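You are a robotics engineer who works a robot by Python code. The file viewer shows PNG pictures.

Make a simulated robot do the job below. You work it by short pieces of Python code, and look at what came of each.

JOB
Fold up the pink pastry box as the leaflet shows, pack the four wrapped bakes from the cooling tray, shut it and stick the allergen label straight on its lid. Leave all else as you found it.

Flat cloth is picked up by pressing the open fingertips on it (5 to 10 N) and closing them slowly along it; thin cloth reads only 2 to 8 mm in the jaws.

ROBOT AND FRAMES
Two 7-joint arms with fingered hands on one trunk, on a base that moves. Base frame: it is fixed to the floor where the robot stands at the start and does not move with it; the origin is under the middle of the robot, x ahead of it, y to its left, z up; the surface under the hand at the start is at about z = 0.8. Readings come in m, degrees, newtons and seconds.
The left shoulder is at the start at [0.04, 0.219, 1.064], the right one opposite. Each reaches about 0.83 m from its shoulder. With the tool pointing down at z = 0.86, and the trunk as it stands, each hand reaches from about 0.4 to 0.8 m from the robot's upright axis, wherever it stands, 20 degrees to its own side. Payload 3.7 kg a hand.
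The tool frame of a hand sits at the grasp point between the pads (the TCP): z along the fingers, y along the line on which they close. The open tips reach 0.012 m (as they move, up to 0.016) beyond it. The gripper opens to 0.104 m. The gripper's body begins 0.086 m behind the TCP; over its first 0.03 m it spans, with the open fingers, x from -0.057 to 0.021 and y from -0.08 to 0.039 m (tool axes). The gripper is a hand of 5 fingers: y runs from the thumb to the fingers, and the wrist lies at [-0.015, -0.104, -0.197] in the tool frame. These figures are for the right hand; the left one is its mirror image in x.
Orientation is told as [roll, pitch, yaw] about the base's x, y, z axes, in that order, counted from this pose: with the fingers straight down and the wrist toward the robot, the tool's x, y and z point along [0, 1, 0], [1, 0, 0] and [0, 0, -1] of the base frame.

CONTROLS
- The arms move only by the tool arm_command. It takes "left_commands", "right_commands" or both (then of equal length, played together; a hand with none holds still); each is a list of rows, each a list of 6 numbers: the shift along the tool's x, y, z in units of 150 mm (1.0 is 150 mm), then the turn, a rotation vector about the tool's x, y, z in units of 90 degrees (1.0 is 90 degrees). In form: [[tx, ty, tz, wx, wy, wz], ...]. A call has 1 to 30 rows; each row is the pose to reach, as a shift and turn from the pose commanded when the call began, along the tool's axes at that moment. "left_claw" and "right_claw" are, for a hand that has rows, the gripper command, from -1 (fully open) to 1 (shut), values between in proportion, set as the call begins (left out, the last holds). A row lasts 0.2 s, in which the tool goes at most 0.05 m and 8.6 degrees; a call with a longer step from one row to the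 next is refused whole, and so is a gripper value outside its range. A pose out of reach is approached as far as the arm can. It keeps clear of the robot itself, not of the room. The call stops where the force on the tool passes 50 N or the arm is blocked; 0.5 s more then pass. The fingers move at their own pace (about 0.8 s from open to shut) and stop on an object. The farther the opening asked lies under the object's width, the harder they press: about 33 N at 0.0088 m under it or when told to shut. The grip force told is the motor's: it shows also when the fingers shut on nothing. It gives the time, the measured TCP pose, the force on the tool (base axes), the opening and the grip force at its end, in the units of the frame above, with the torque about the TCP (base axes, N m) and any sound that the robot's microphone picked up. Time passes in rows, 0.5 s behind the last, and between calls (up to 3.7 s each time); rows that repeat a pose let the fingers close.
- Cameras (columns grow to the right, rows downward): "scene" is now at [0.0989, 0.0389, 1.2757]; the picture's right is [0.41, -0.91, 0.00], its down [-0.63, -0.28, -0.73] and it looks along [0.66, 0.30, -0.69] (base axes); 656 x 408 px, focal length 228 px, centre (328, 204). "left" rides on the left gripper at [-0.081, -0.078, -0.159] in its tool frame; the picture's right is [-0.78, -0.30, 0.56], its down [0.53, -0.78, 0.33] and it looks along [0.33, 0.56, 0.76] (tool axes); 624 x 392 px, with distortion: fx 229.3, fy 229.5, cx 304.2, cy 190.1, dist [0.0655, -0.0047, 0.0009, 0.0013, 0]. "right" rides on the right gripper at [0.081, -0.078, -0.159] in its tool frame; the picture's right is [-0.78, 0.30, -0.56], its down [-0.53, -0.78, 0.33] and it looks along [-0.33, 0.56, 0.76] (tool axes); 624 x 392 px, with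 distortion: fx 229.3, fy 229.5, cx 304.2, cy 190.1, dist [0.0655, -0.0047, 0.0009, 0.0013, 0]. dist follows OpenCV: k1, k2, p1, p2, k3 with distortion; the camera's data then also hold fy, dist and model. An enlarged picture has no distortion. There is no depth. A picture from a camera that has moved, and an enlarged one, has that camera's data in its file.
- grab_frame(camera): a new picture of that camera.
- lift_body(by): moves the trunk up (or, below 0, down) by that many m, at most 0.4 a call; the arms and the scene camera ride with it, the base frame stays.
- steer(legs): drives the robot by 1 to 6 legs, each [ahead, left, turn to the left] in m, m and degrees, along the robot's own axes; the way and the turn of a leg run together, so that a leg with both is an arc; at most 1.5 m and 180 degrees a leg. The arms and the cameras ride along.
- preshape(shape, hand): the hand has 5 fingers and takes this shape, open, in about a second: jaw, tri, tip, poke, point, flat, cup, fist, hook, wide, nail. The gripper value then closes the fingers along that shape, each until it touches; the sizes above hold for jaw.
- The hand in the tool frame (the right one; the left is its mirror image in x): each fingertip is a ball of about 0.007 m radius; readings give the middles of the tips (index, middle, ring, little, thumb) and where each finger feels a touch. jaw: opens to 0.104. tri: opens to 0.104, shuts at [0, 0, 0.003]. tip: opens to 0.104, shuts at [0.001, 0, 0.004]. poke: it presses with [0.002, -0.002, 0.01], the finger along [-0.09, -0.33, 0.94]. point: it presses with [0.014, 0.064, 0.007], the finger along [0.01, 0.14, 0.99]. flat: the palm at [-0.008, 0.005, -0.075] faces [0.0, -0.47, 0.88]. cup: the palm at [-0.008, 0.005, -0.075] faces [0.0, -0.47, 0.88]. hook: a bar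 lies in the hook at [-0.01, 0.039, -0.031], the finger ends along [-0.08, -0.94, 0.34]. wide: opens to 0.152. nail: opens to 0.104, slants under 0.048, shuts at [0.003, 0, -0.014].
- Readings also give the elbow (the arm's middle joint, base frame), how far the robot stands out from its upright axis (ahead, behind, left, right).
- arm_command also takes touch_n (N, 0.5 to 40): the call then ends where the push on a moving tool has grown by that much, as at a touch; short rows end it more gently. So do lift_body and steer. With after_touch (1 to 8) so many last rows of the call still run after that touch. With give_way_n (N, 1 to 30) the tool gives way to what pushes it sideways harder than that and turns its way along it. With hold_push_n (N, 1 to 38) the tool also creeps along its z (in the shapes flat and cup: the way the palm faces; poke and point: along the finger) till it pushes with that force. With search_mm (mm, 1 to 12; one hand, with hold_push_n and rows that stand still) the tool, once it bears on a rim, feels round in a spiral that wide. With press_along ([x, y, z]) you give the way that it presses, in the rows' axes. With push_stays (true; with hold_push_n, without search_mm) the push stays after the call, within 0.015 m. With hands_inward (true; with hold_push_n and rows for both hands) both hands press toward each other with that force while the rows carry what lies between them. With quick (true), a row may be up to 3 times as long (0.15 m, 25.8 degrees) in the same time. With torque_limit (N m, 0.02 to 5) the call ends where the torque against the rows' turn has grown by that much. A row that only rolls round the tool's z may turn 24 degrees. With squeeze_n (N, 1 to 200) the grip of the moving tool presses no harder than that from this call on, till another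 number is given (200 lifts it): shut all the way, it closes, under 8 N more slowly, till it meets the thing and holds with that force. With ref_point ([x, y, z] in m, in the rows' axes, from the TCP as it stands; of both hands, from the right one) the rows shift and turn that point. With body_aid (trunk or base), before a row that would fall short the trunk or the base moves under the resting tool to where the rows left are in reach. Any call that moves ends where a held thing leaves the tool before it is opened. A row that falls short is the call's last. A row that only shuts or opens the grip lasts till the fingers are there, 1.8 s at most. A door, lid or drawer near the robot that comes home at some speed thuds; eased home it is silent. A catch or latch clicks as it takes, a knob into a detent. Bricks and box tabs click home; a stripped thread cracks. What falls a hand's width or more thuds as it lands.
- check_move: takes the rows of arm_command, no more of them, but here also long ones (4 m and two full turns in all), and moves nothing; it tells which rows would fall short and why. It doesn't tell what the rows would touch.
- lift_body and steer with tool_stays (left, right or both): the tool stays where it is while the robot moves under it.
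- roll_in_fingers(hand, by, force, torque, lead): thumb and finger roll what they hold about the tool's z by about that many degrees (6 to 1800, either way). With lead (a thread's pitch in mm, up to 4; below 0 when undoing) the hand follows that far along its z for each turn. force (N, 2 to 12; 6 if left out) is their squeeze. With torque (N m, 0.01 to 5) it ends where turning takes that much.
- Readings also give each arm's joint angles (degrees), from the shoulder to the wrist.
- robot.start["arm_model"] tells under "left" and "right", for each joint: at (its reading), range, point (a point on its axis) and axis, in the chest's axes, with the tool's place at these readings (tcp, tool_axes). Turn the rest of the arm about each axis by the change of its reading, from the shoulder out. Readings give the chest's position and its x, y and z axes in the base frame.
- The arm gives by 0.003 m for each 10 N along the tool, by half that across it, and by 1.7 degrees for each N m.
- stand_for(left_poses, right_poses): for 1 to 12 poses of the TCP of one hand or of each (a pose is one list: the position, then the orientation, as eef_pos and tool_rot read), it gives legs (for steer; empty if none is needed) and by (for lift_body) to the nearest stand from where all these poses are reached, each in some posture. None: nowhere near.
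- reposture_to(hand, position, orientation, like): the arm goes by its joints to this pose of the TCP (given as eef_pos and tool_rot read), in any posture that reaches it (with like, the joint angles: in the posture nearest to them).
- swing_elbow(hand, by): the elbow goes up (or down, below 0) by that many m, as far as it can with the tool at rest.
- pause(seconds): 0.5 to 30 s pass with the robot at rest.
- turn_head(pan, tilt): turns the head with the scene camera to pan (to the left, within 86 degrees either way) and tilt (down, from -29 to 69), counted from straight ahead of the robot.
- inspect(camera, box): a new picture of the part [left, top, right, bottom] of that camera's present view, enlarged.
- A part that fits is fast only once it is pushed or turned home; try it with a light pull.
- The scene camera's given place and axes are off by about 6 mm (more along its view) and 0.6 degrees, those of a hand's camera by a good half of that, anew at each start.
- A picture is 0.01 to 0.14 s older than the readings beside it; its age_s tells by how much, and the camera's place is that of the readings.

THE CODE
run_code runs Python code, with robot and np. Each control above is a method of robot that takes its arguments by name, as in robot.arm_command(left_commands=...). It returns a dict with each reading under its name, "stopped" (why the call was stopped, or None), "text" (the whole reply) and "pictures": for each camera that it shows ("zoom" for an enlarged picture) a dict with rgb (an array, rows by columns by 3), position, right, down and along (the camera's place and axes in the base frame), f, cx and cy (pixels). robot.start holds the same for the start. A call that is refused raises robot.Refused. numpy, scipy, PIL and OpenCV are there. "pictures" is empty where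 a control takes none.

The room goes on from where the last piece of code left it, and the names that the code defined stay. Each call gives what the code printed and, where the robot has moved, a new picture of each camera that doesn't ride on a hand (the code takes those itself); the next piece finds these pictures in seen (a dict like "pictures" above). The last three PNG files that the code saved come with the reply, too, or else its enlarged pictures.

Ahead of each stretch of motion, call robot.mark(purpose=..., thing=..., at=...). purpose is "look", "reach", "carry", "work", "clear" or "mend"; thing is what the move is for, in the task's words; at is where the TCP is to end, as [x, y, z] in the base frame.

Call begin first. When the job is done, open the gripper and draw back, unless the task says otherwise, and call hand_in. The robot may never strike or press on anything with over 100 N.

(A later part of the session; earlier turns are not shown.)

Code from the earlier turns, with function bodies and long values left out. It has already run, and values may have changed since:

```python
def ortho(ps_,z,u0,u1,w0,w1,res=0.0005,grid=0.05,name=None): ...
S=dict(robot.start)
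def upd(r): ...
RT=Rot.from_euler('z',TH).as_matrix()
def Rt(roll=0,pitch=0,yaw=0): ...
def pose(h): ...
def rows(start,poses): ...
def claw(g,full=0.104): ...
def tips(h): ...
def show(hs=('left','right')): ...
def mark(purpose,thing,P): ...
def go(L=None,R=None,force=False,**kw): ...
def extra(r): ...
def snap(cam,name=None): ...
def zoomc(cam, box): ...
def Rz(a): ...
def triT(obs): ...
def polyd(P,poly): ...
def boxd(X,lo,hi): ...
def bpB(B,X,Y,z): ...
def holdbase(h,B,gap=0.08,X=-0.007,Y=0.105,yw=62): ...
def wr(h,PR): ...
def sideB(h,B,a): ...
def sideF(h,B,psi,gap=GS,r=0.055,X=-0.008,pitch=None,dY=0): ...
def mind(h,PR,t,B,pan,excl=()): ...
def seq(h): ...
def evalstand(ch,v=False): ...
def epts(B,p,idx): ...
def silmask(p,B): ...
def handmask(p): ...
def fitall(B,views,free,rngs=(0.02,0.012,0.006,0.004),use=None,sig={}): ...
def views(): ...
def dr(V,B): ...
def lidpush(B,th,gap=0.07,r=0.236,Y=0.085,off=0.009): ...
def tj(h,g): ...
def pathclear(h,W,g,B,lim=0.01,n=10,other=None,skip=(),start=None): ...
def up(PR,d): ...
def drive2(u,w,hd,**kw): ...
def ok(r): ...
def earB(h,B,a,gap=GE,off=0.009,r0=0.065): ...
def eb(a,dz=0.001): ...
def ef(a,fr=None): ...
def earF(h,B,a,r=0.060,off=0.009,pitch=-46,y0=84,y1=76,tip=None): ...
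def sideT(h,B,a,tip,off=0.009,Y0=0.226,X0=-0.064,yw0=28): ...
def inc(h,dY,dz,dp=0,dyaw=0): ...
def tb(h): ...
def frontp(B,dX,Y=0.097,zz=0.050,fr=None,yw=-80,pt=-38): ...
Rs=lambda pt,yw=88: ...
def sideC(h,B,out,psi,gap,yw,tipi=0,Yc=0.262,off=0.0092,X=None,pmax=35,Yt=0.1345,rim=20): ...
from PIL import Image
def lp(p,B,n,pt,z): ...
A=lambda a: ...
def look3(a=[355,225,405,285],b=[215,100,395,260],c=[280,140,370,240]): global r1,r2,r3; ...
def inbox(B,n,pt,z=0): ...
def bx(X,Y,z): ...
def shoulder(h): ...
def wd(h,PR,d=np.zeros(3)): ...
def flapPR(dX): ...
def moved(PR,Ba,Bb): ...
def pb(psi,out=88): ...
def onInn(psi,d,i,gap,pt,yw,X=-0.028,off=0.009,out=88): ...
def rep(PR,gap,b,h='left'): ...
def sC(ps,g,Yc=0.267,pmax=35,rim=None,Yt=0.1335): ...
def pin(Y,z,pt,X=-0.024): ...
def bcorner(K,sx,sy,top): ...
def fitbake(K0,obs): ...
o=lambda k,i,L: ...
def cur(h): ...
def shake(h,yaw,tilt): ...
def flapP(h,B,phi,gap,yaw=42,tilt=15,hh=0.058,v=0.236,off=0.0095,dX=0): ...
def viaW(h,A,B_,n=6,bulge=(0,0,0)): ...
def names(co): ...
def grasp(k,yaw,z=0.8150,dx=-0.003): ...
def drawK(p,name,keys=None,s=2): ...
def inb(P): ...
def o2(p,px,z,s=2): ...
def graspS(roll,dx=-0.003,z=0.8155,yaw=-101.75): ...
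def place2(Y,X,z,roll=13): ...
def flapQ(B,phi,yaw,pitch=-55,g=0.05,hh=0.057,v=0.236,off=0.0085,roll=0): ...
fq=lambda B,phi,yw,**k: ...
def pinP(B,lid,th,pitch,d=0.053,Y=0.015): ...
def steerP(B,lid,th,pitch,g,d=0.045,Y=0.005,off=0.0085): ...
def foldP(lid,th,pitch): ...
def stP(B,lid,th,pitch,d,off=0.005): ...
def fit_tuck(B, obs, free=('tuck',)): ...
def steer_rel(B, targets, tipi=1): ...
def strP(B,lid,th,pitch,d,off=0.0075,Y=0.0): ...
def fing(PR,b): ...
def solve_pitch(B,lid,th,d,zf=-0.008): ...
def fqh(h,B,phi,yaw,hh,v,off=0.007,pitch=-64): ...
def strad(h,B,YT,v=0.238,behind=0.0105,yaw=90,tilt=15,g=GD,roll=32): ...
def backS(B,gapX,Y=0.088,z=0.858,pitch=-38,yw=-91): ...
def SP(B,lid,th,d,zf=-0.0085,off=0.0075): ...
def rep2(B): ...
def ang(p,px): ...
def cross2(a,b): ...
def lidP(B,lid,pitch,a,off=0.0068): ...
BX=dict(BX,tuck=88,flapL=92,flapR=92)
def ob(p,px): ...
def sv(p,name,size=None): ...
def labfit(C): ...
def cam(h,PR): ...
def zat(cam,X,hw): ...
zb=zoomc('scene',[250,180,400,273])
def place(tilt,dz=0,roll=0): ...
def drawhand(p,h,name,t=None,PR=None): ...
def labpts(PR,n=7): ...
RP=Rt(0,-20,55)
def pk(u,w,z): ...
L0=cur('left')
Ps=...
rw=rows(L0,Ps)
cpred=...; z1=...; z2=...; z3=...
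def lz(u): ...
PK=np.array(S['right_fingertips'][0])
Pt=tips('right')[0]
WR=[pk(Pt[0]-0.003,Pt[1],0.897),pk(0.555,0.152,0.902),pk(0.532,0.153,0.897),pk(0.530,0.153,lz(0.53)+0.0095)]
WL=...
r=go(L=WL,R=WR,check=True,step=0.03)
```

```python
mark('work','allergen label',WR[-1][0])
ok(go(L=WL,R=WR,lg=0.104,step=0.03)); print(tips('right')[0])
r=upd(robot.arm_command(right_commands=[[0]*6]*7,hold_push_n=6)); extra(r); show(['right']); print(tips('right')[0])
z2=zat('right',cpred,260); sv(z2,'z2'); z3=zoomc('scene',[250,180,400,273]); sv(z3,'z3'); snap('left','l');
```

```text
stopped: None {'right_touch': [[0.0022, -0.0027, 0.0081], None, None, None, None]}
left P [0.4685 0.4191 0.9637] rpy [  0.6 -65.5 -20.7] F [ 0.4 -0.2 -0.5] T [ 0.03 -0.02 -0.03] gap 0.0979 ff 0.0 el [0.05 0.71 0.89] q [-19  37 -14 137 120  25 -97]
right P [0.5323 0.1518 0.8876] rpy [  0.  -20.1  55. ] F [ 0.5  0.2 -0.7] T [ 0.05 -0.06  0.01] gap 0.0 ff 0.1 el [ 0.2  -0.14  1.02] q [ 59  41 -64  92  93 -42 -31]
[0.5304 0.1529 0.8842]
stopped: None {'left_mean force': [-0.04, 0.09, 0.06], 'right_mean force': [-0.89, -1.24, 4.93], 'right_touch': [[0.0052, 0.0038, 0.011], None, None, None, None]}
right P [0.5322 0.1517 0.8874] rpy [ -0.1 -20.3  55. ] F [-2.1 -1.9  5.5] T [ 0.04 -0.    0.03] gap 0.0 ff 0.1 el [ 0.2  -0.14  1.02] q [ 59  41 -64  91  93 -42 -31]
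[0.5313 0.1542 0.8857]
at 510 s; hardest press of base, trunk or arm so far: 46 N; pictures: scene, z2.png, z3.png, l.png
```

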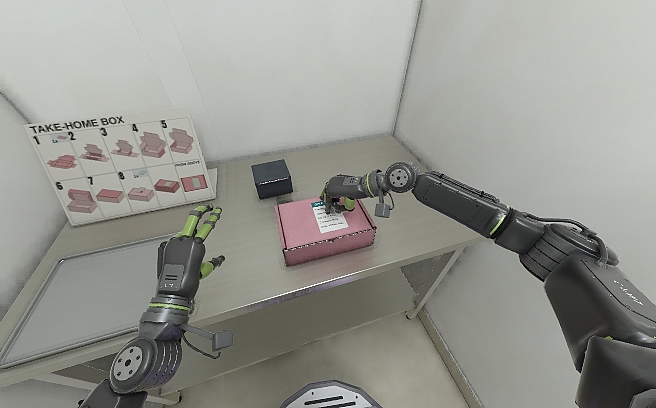

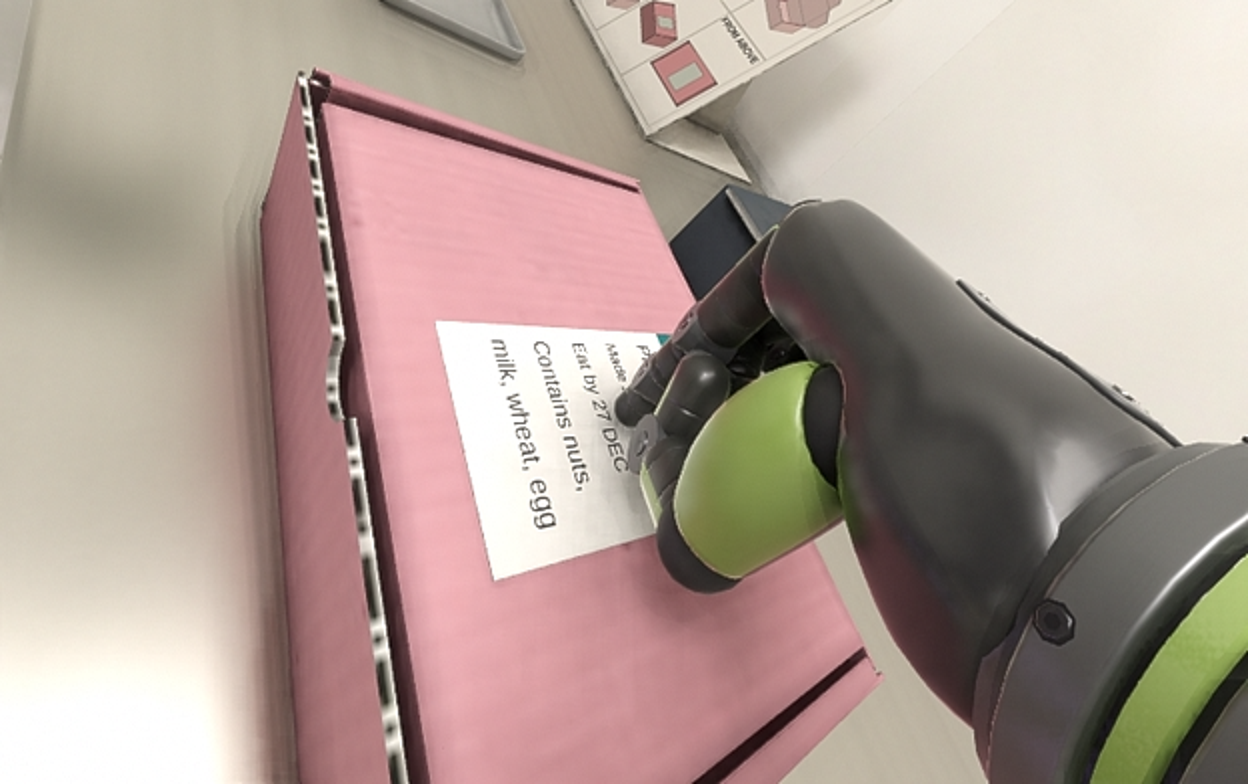

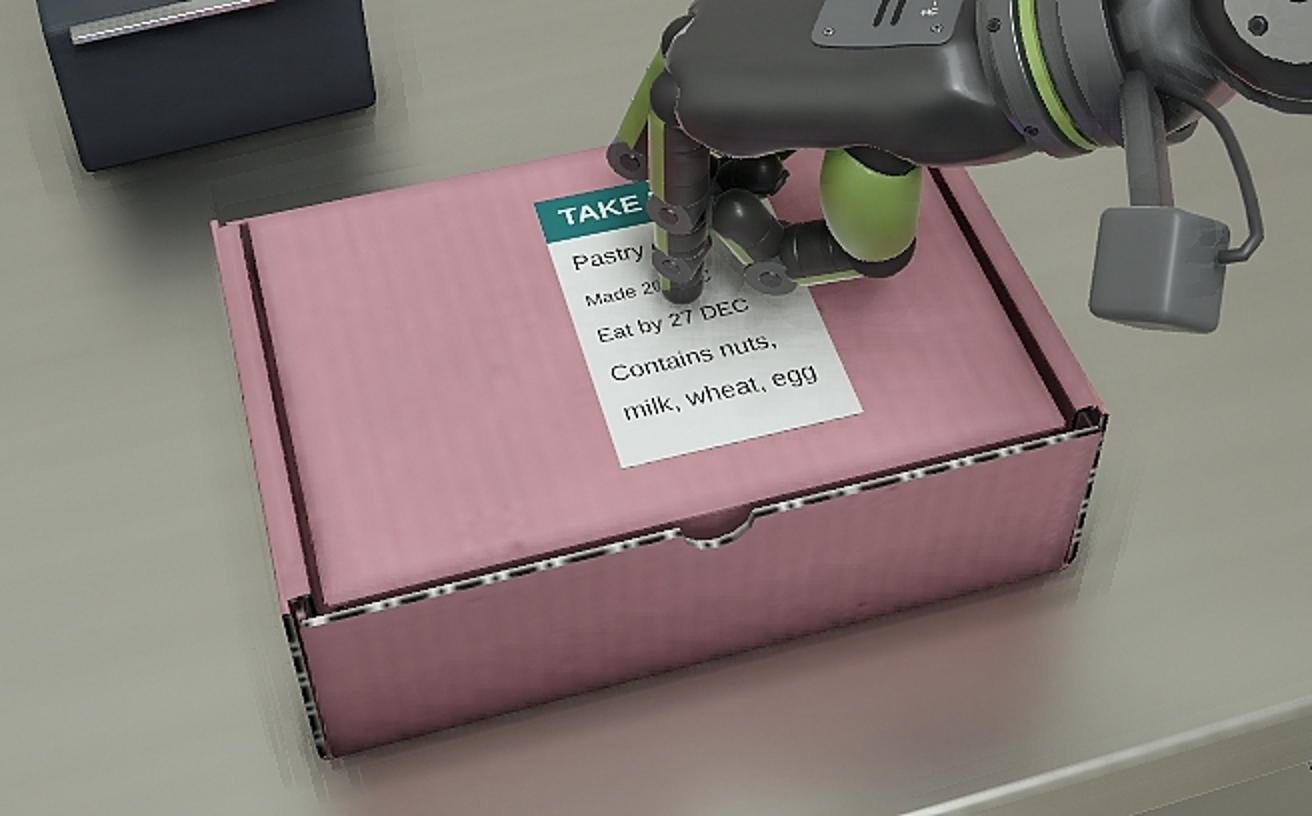

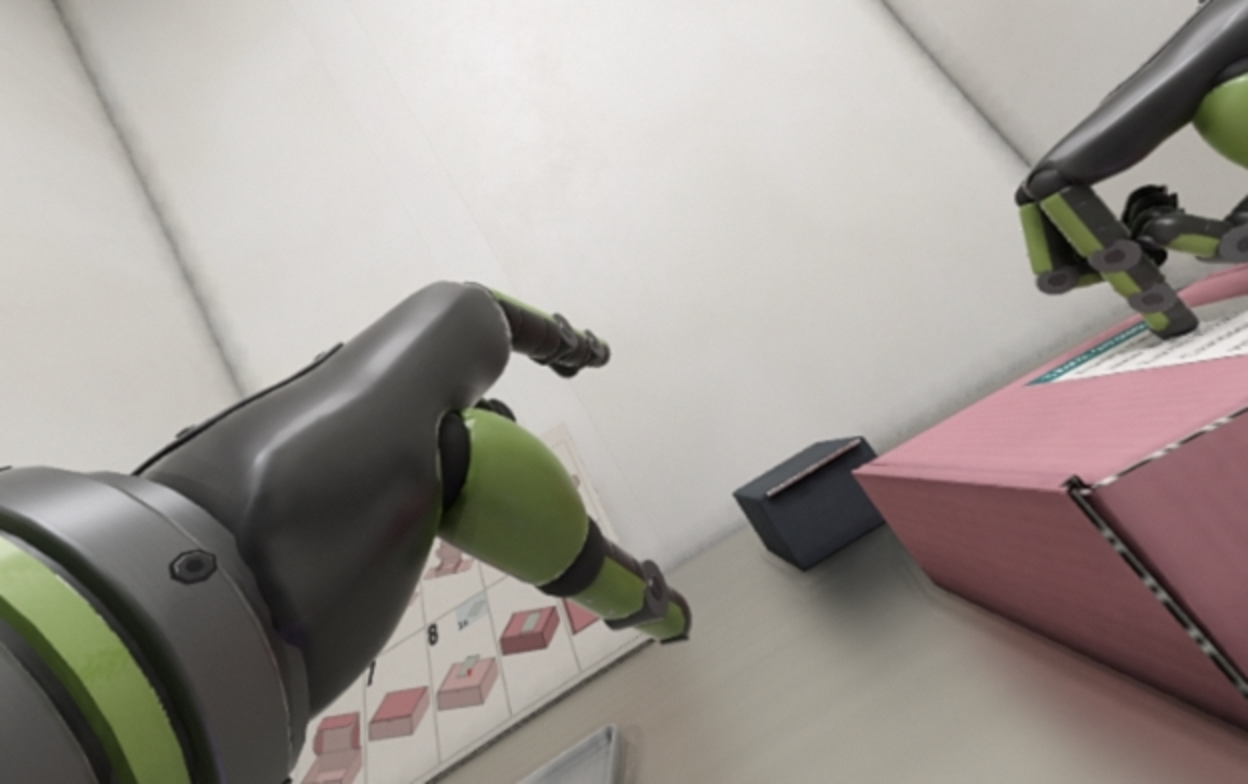

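```python
PK=np.array([0.0026,0.0009,0.0035])
for (u_,w_) in [(0.573,0.177),(0.487,0.178),(0.487,0.130),(0.573,0.129)]:
    T_=pk(u_,w_,lz(u_)+0.0085); P0=cur('right')[0]
    P0=np.array([P0[0],P0[1],max(P0[2],pose('right')[0][2])])
    d=T_[0]-P0; d[2]=0
    W_=[(P0+0.06*d+[0,0,0.009],RP),(P0+0.5*d+[0,0,0.014],RP),up(T_,0.009),T_]
    mark('work','allergen label',T_[0])
    ok(go(R=W_,step=0.014,quiet=True))
    r=ok(upd(robot.arm_command(right_commands=[[0]*6]*6,hold_push_n=7))); extra(r)
    print(np.round(tips('right')[0],4),np.round(RT.T@np.array(S['right_contact_force']),1))
z3=zoomc('scene',[250,180,400,273]); sv(z3,'z3')
```

```text
stopped: None {'left_mean force': [-0.28, -0.28, -0.19], 'right_mean force': [-0.22, -0.11, 5.14], 'right_touch': [[0.0056, 0.0042, 0.0117], None, None, None, None]}
[0.5727 0.1767 0.8869] [-1.3 -0.8  8. ]
stopped: None {'left_mean force': [0.27, -0.06, -0.22], 'right_mean force': [0.2, -0.62, 5.31], 'right_touch': [[0.0046, 0.0034, 0.0118], None, None, None, None]}
[0.4859 0.1748 0.885 ] [-1.2 -1.   7.8]
stopped: None {'right_touch': [[0.0052, 0.0023, 0.0111], None, None, None, None]}
stopped: None {'left_mean force': [0.17, -0.09, -0.24], 'right_mean force': [-0.41, 0.17, 5.78], 'right_touch': [[0.004, 0.0029, 0.0099], None, None, None, None]}
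[0.4854 0.1299 0.8836] [0.9 0.8 6.6]
stopped: None {'left_mean force': [-0.19, 0.12, 0.04], 'right_mean force': [0.01, -0.51, 5.28], 'right_touch': [[0.0051, 0.0041, 0.0106], None, None, None, None]}
[0.5743 0.1264 0.887 ] [-0.1 -0.3  5.9]
at 524 s; hardest press of base, trunk or arm so far: 46 N; pictures: scene, z3.png
```

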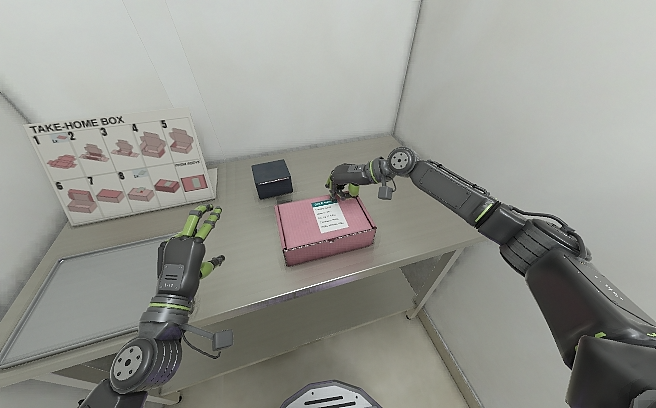

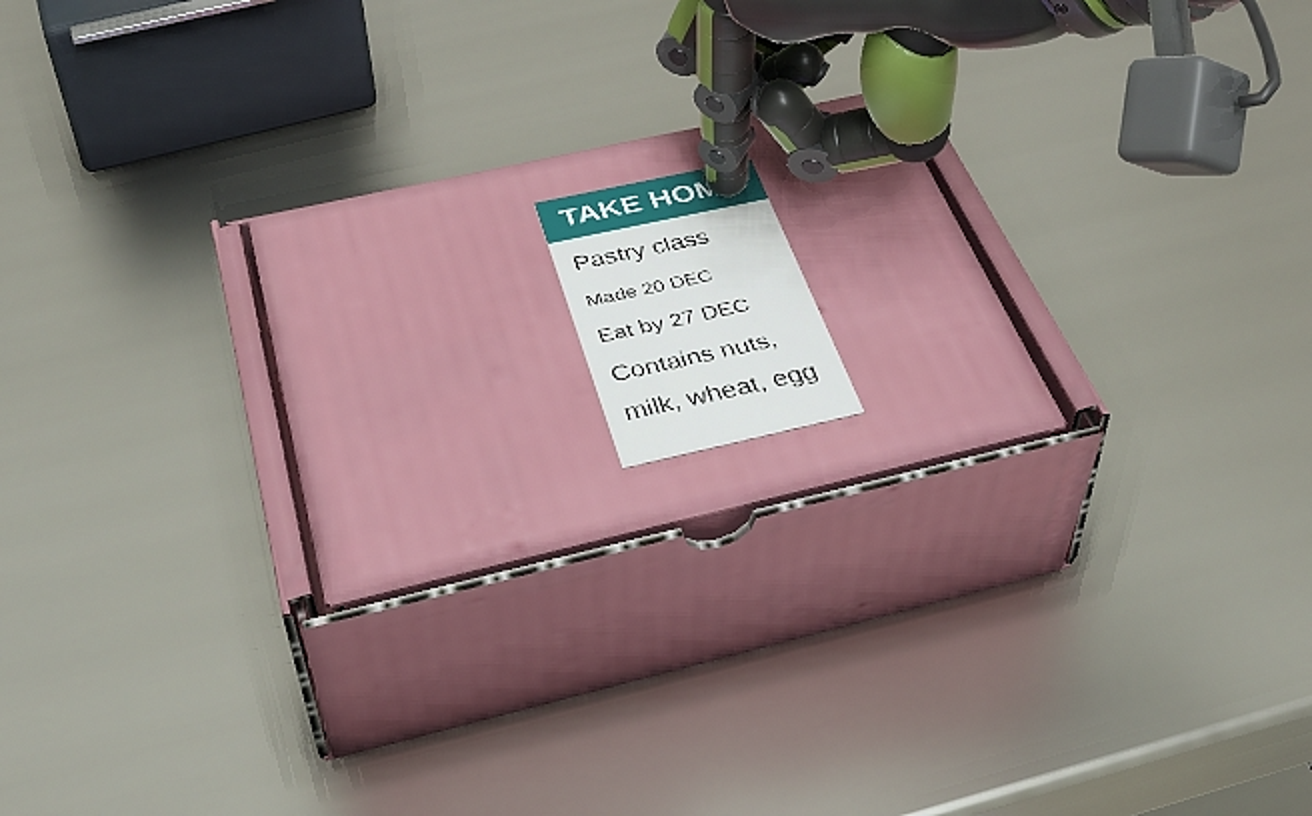

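```python
P0=pose('right')[0]
WR=[(P0+[0,0,0.025],RP),(np.array([0.55,0.085,0.975]),Rt(0,-28,50)),(np.array([0.50,0.04,1.02]),Rt(0,-38,42))]
print(wd('right',WR[-1]))
r=go(R=WR,check=True,step=0.035)
if 'every row' in r['text']:
    mark('clear','pastry box',WR[-1][0])
    ok(go(R=WR,step=0.035))
    upd(robot.preshape(shape='jaw',hand='right')); show()
    z3=zoomc('scene',[250,180,400,273]); sv(z3,'z3'); snap('scene','s'); snap('right','r')
```

```text
0.396
6 every row is in reach
right fingertips at the last pose, as now bent (base frame): [[0.464, 0.19, 1.015], [0.456, 0.156, 1.052], [0.466, 0.141, 1.057], [0.474, 0.131, 1.062], [0.446, 0.167, 1.048]]
right P [0.4976 0.0409 1.0207] rpy [ -0.1 -37.5  42. ] F [-0.   0.3  0.4] T [-0.02 -0.02  0.  ] gap 0.0 ff 0.0 el [ 0.09 -0.21  1.05] q [ 48  64 -44 108 106 -32 -31]
left P [0.4677 0.4187 0.963 ] rpy [  0.7 -65.5 -20.7] F [ 0.1  0.7 -0.2] T [-0.04 -0.01  0.  ] gap 0.0979 ff 0.0 el [0.05 0.71 0.89] q [-19  36 -14 136 119  24 -97]
right P [0.4979 0.041  1.0209] rpy [  0.  -37.4  42. ] F [ 0.4 -0.2  0.4] T [ 0.01 -0.03 -0.03] gap 0.0962 ff 0.1 el [ 0.09 -0.21  1.06] q [ 48  64 -44 108 106 -32 -31]
at 530 s; hardest press of base, trunk or arm so far: 46 N; pictures: scene, z3.png, s.png, r.png
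```

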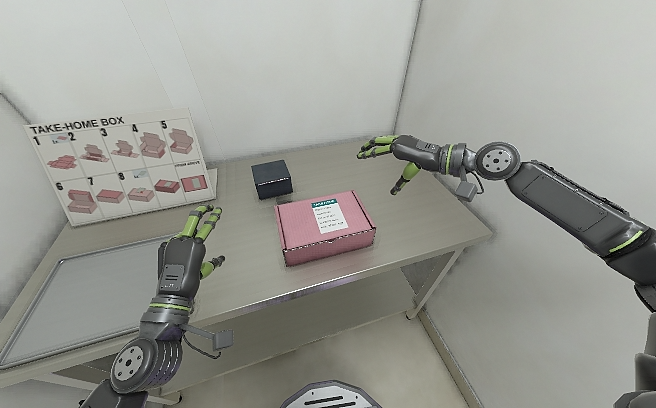

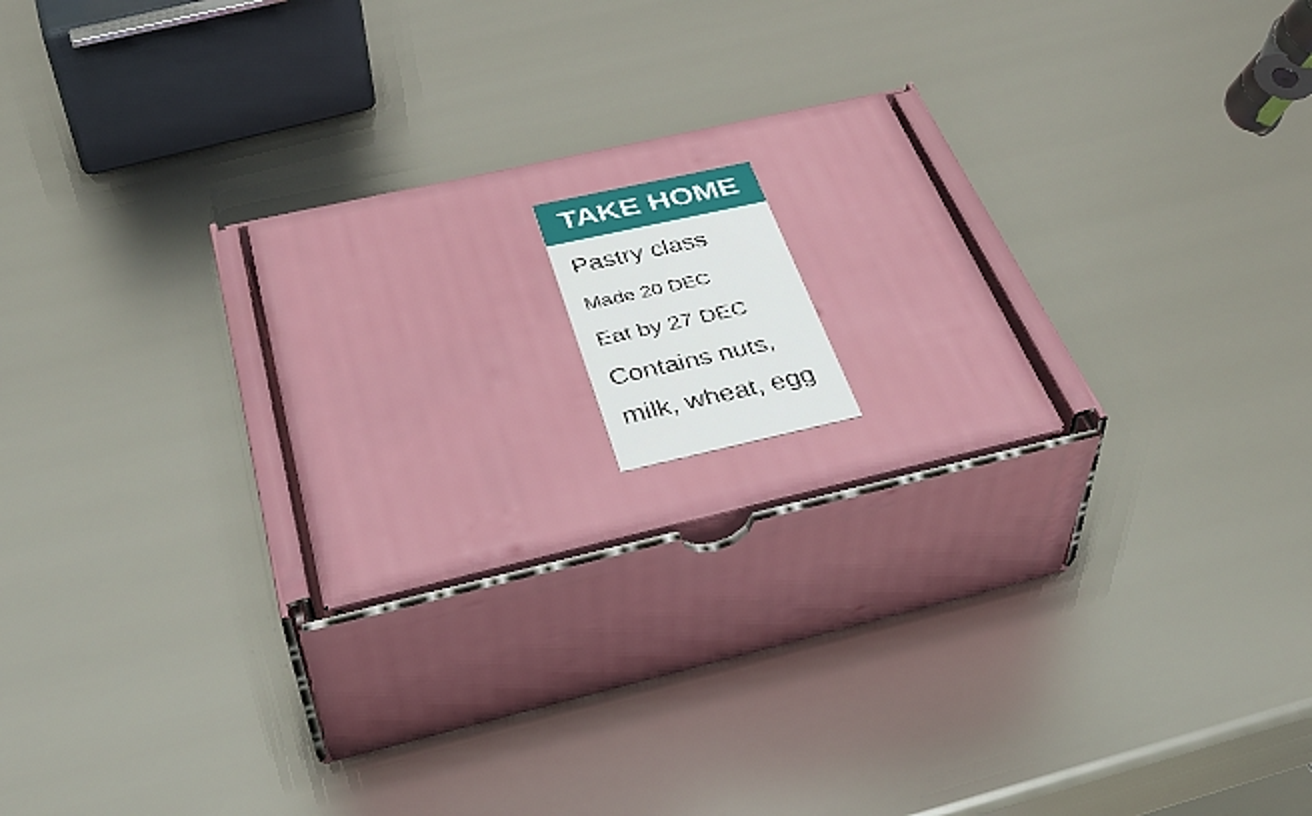

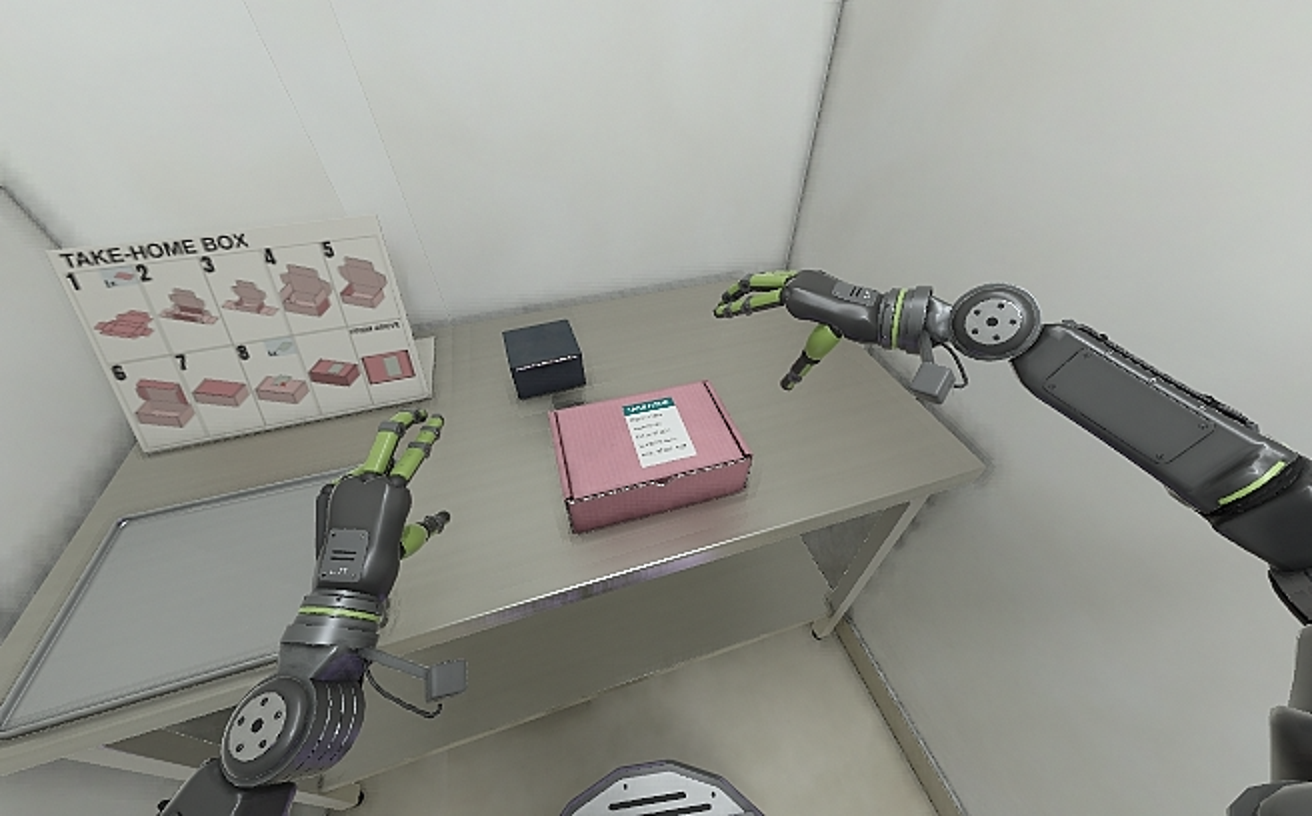

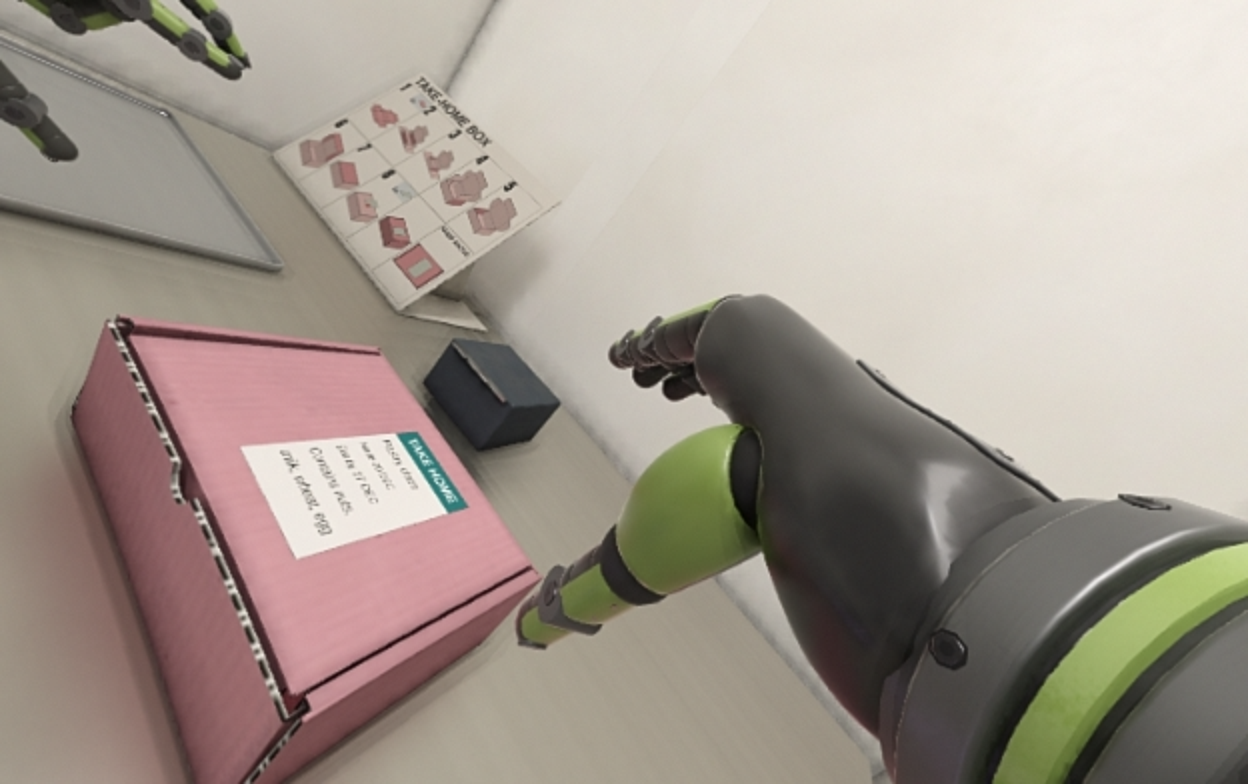

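```python
def L2(px,u): return o2(z3,px,lz(u))
FL,FR,NL,NR=L2((533,206),0.587),L2((749,161),0.587),L2((620,471),0.473),L2((862,416),0.473)
bl,br,fl,fr=L2((249,228),0.604),L2((887,96),0.604),L2((324,608),0.45),L2((1061,430),0.45)
ang=lambda a,b: np.degrees(np.arctan2((b-a)[1],(b-a)[0]))
print('label sides',ang(NL,FL),ang(NR,FR),'ends',ang(FR,FL)-90,ang(NR,NL)-90)
print('lid sides',ang(fl,bl),ang(fr,br),'ends',ang(br,bl)-90,ang(fr,fl)-90)
print((FL+FR+NL+NR)/4,(bl+br+fl+fr)/4)
p0=robot.start['pictures']['scene']
a=ortho([p0],0.80,0.35,1.15,-0.35,1.15,0.0015,0.1); b=ortho([snap('scene')],0.80,0.35,1.15,-0.35,1.15,0.0015,0.1)
Image.fromarray(np.vstack([a,b])).save('cmp.png')
```

```text
label sides -0.6370270235517691 -0.45888405459540543 ends -0.3391312271732545 -1.039356811694546
lid sides -0.4982064782005355 -0.6107167806333041 ends -0.15509211843325943 -0.5343903199885034
[0.529  0.1534 0.8784] [0.5265 0.1714 0.8783]
at 532 s; hardest press of base, trunk or arm so far: 46 N; pictures: cmp.png
```

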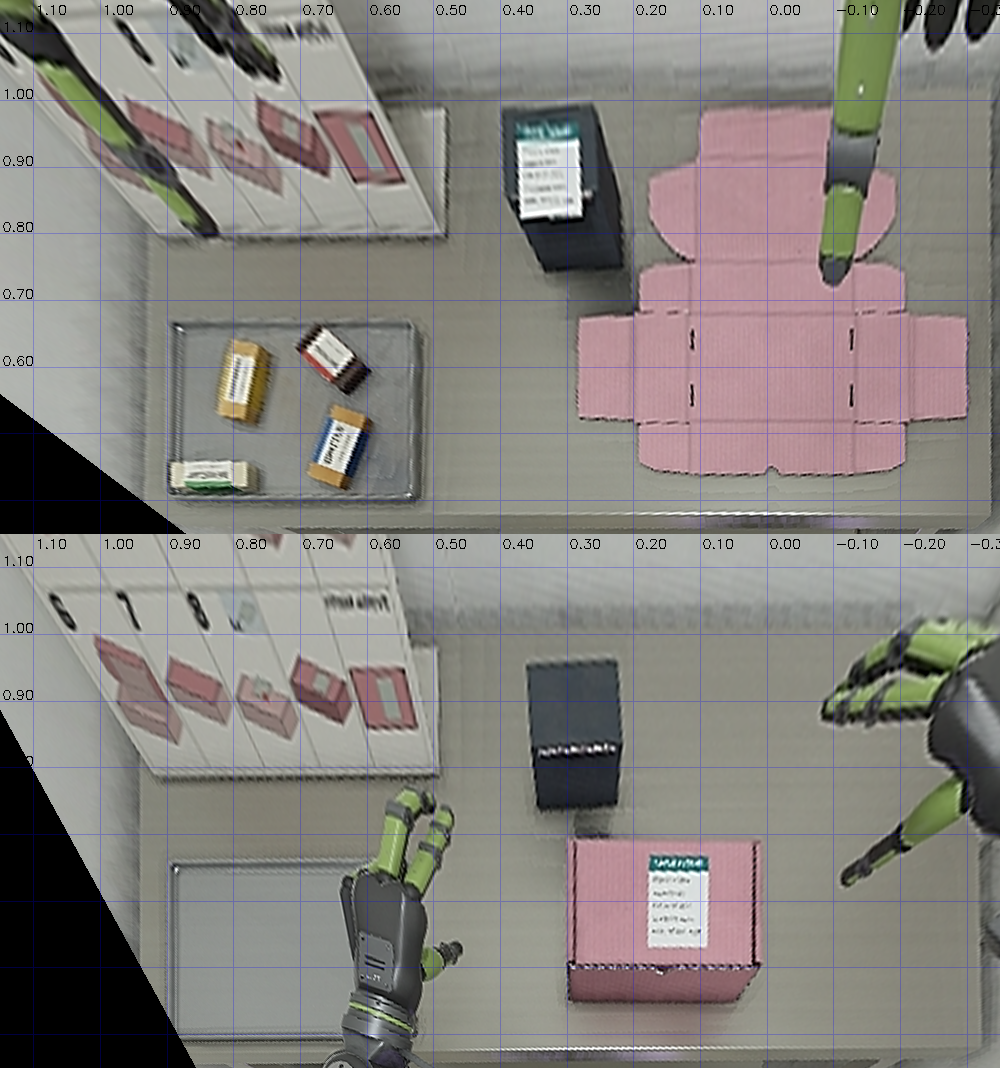

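Request:
hand_in()

```text
Handed in.
```

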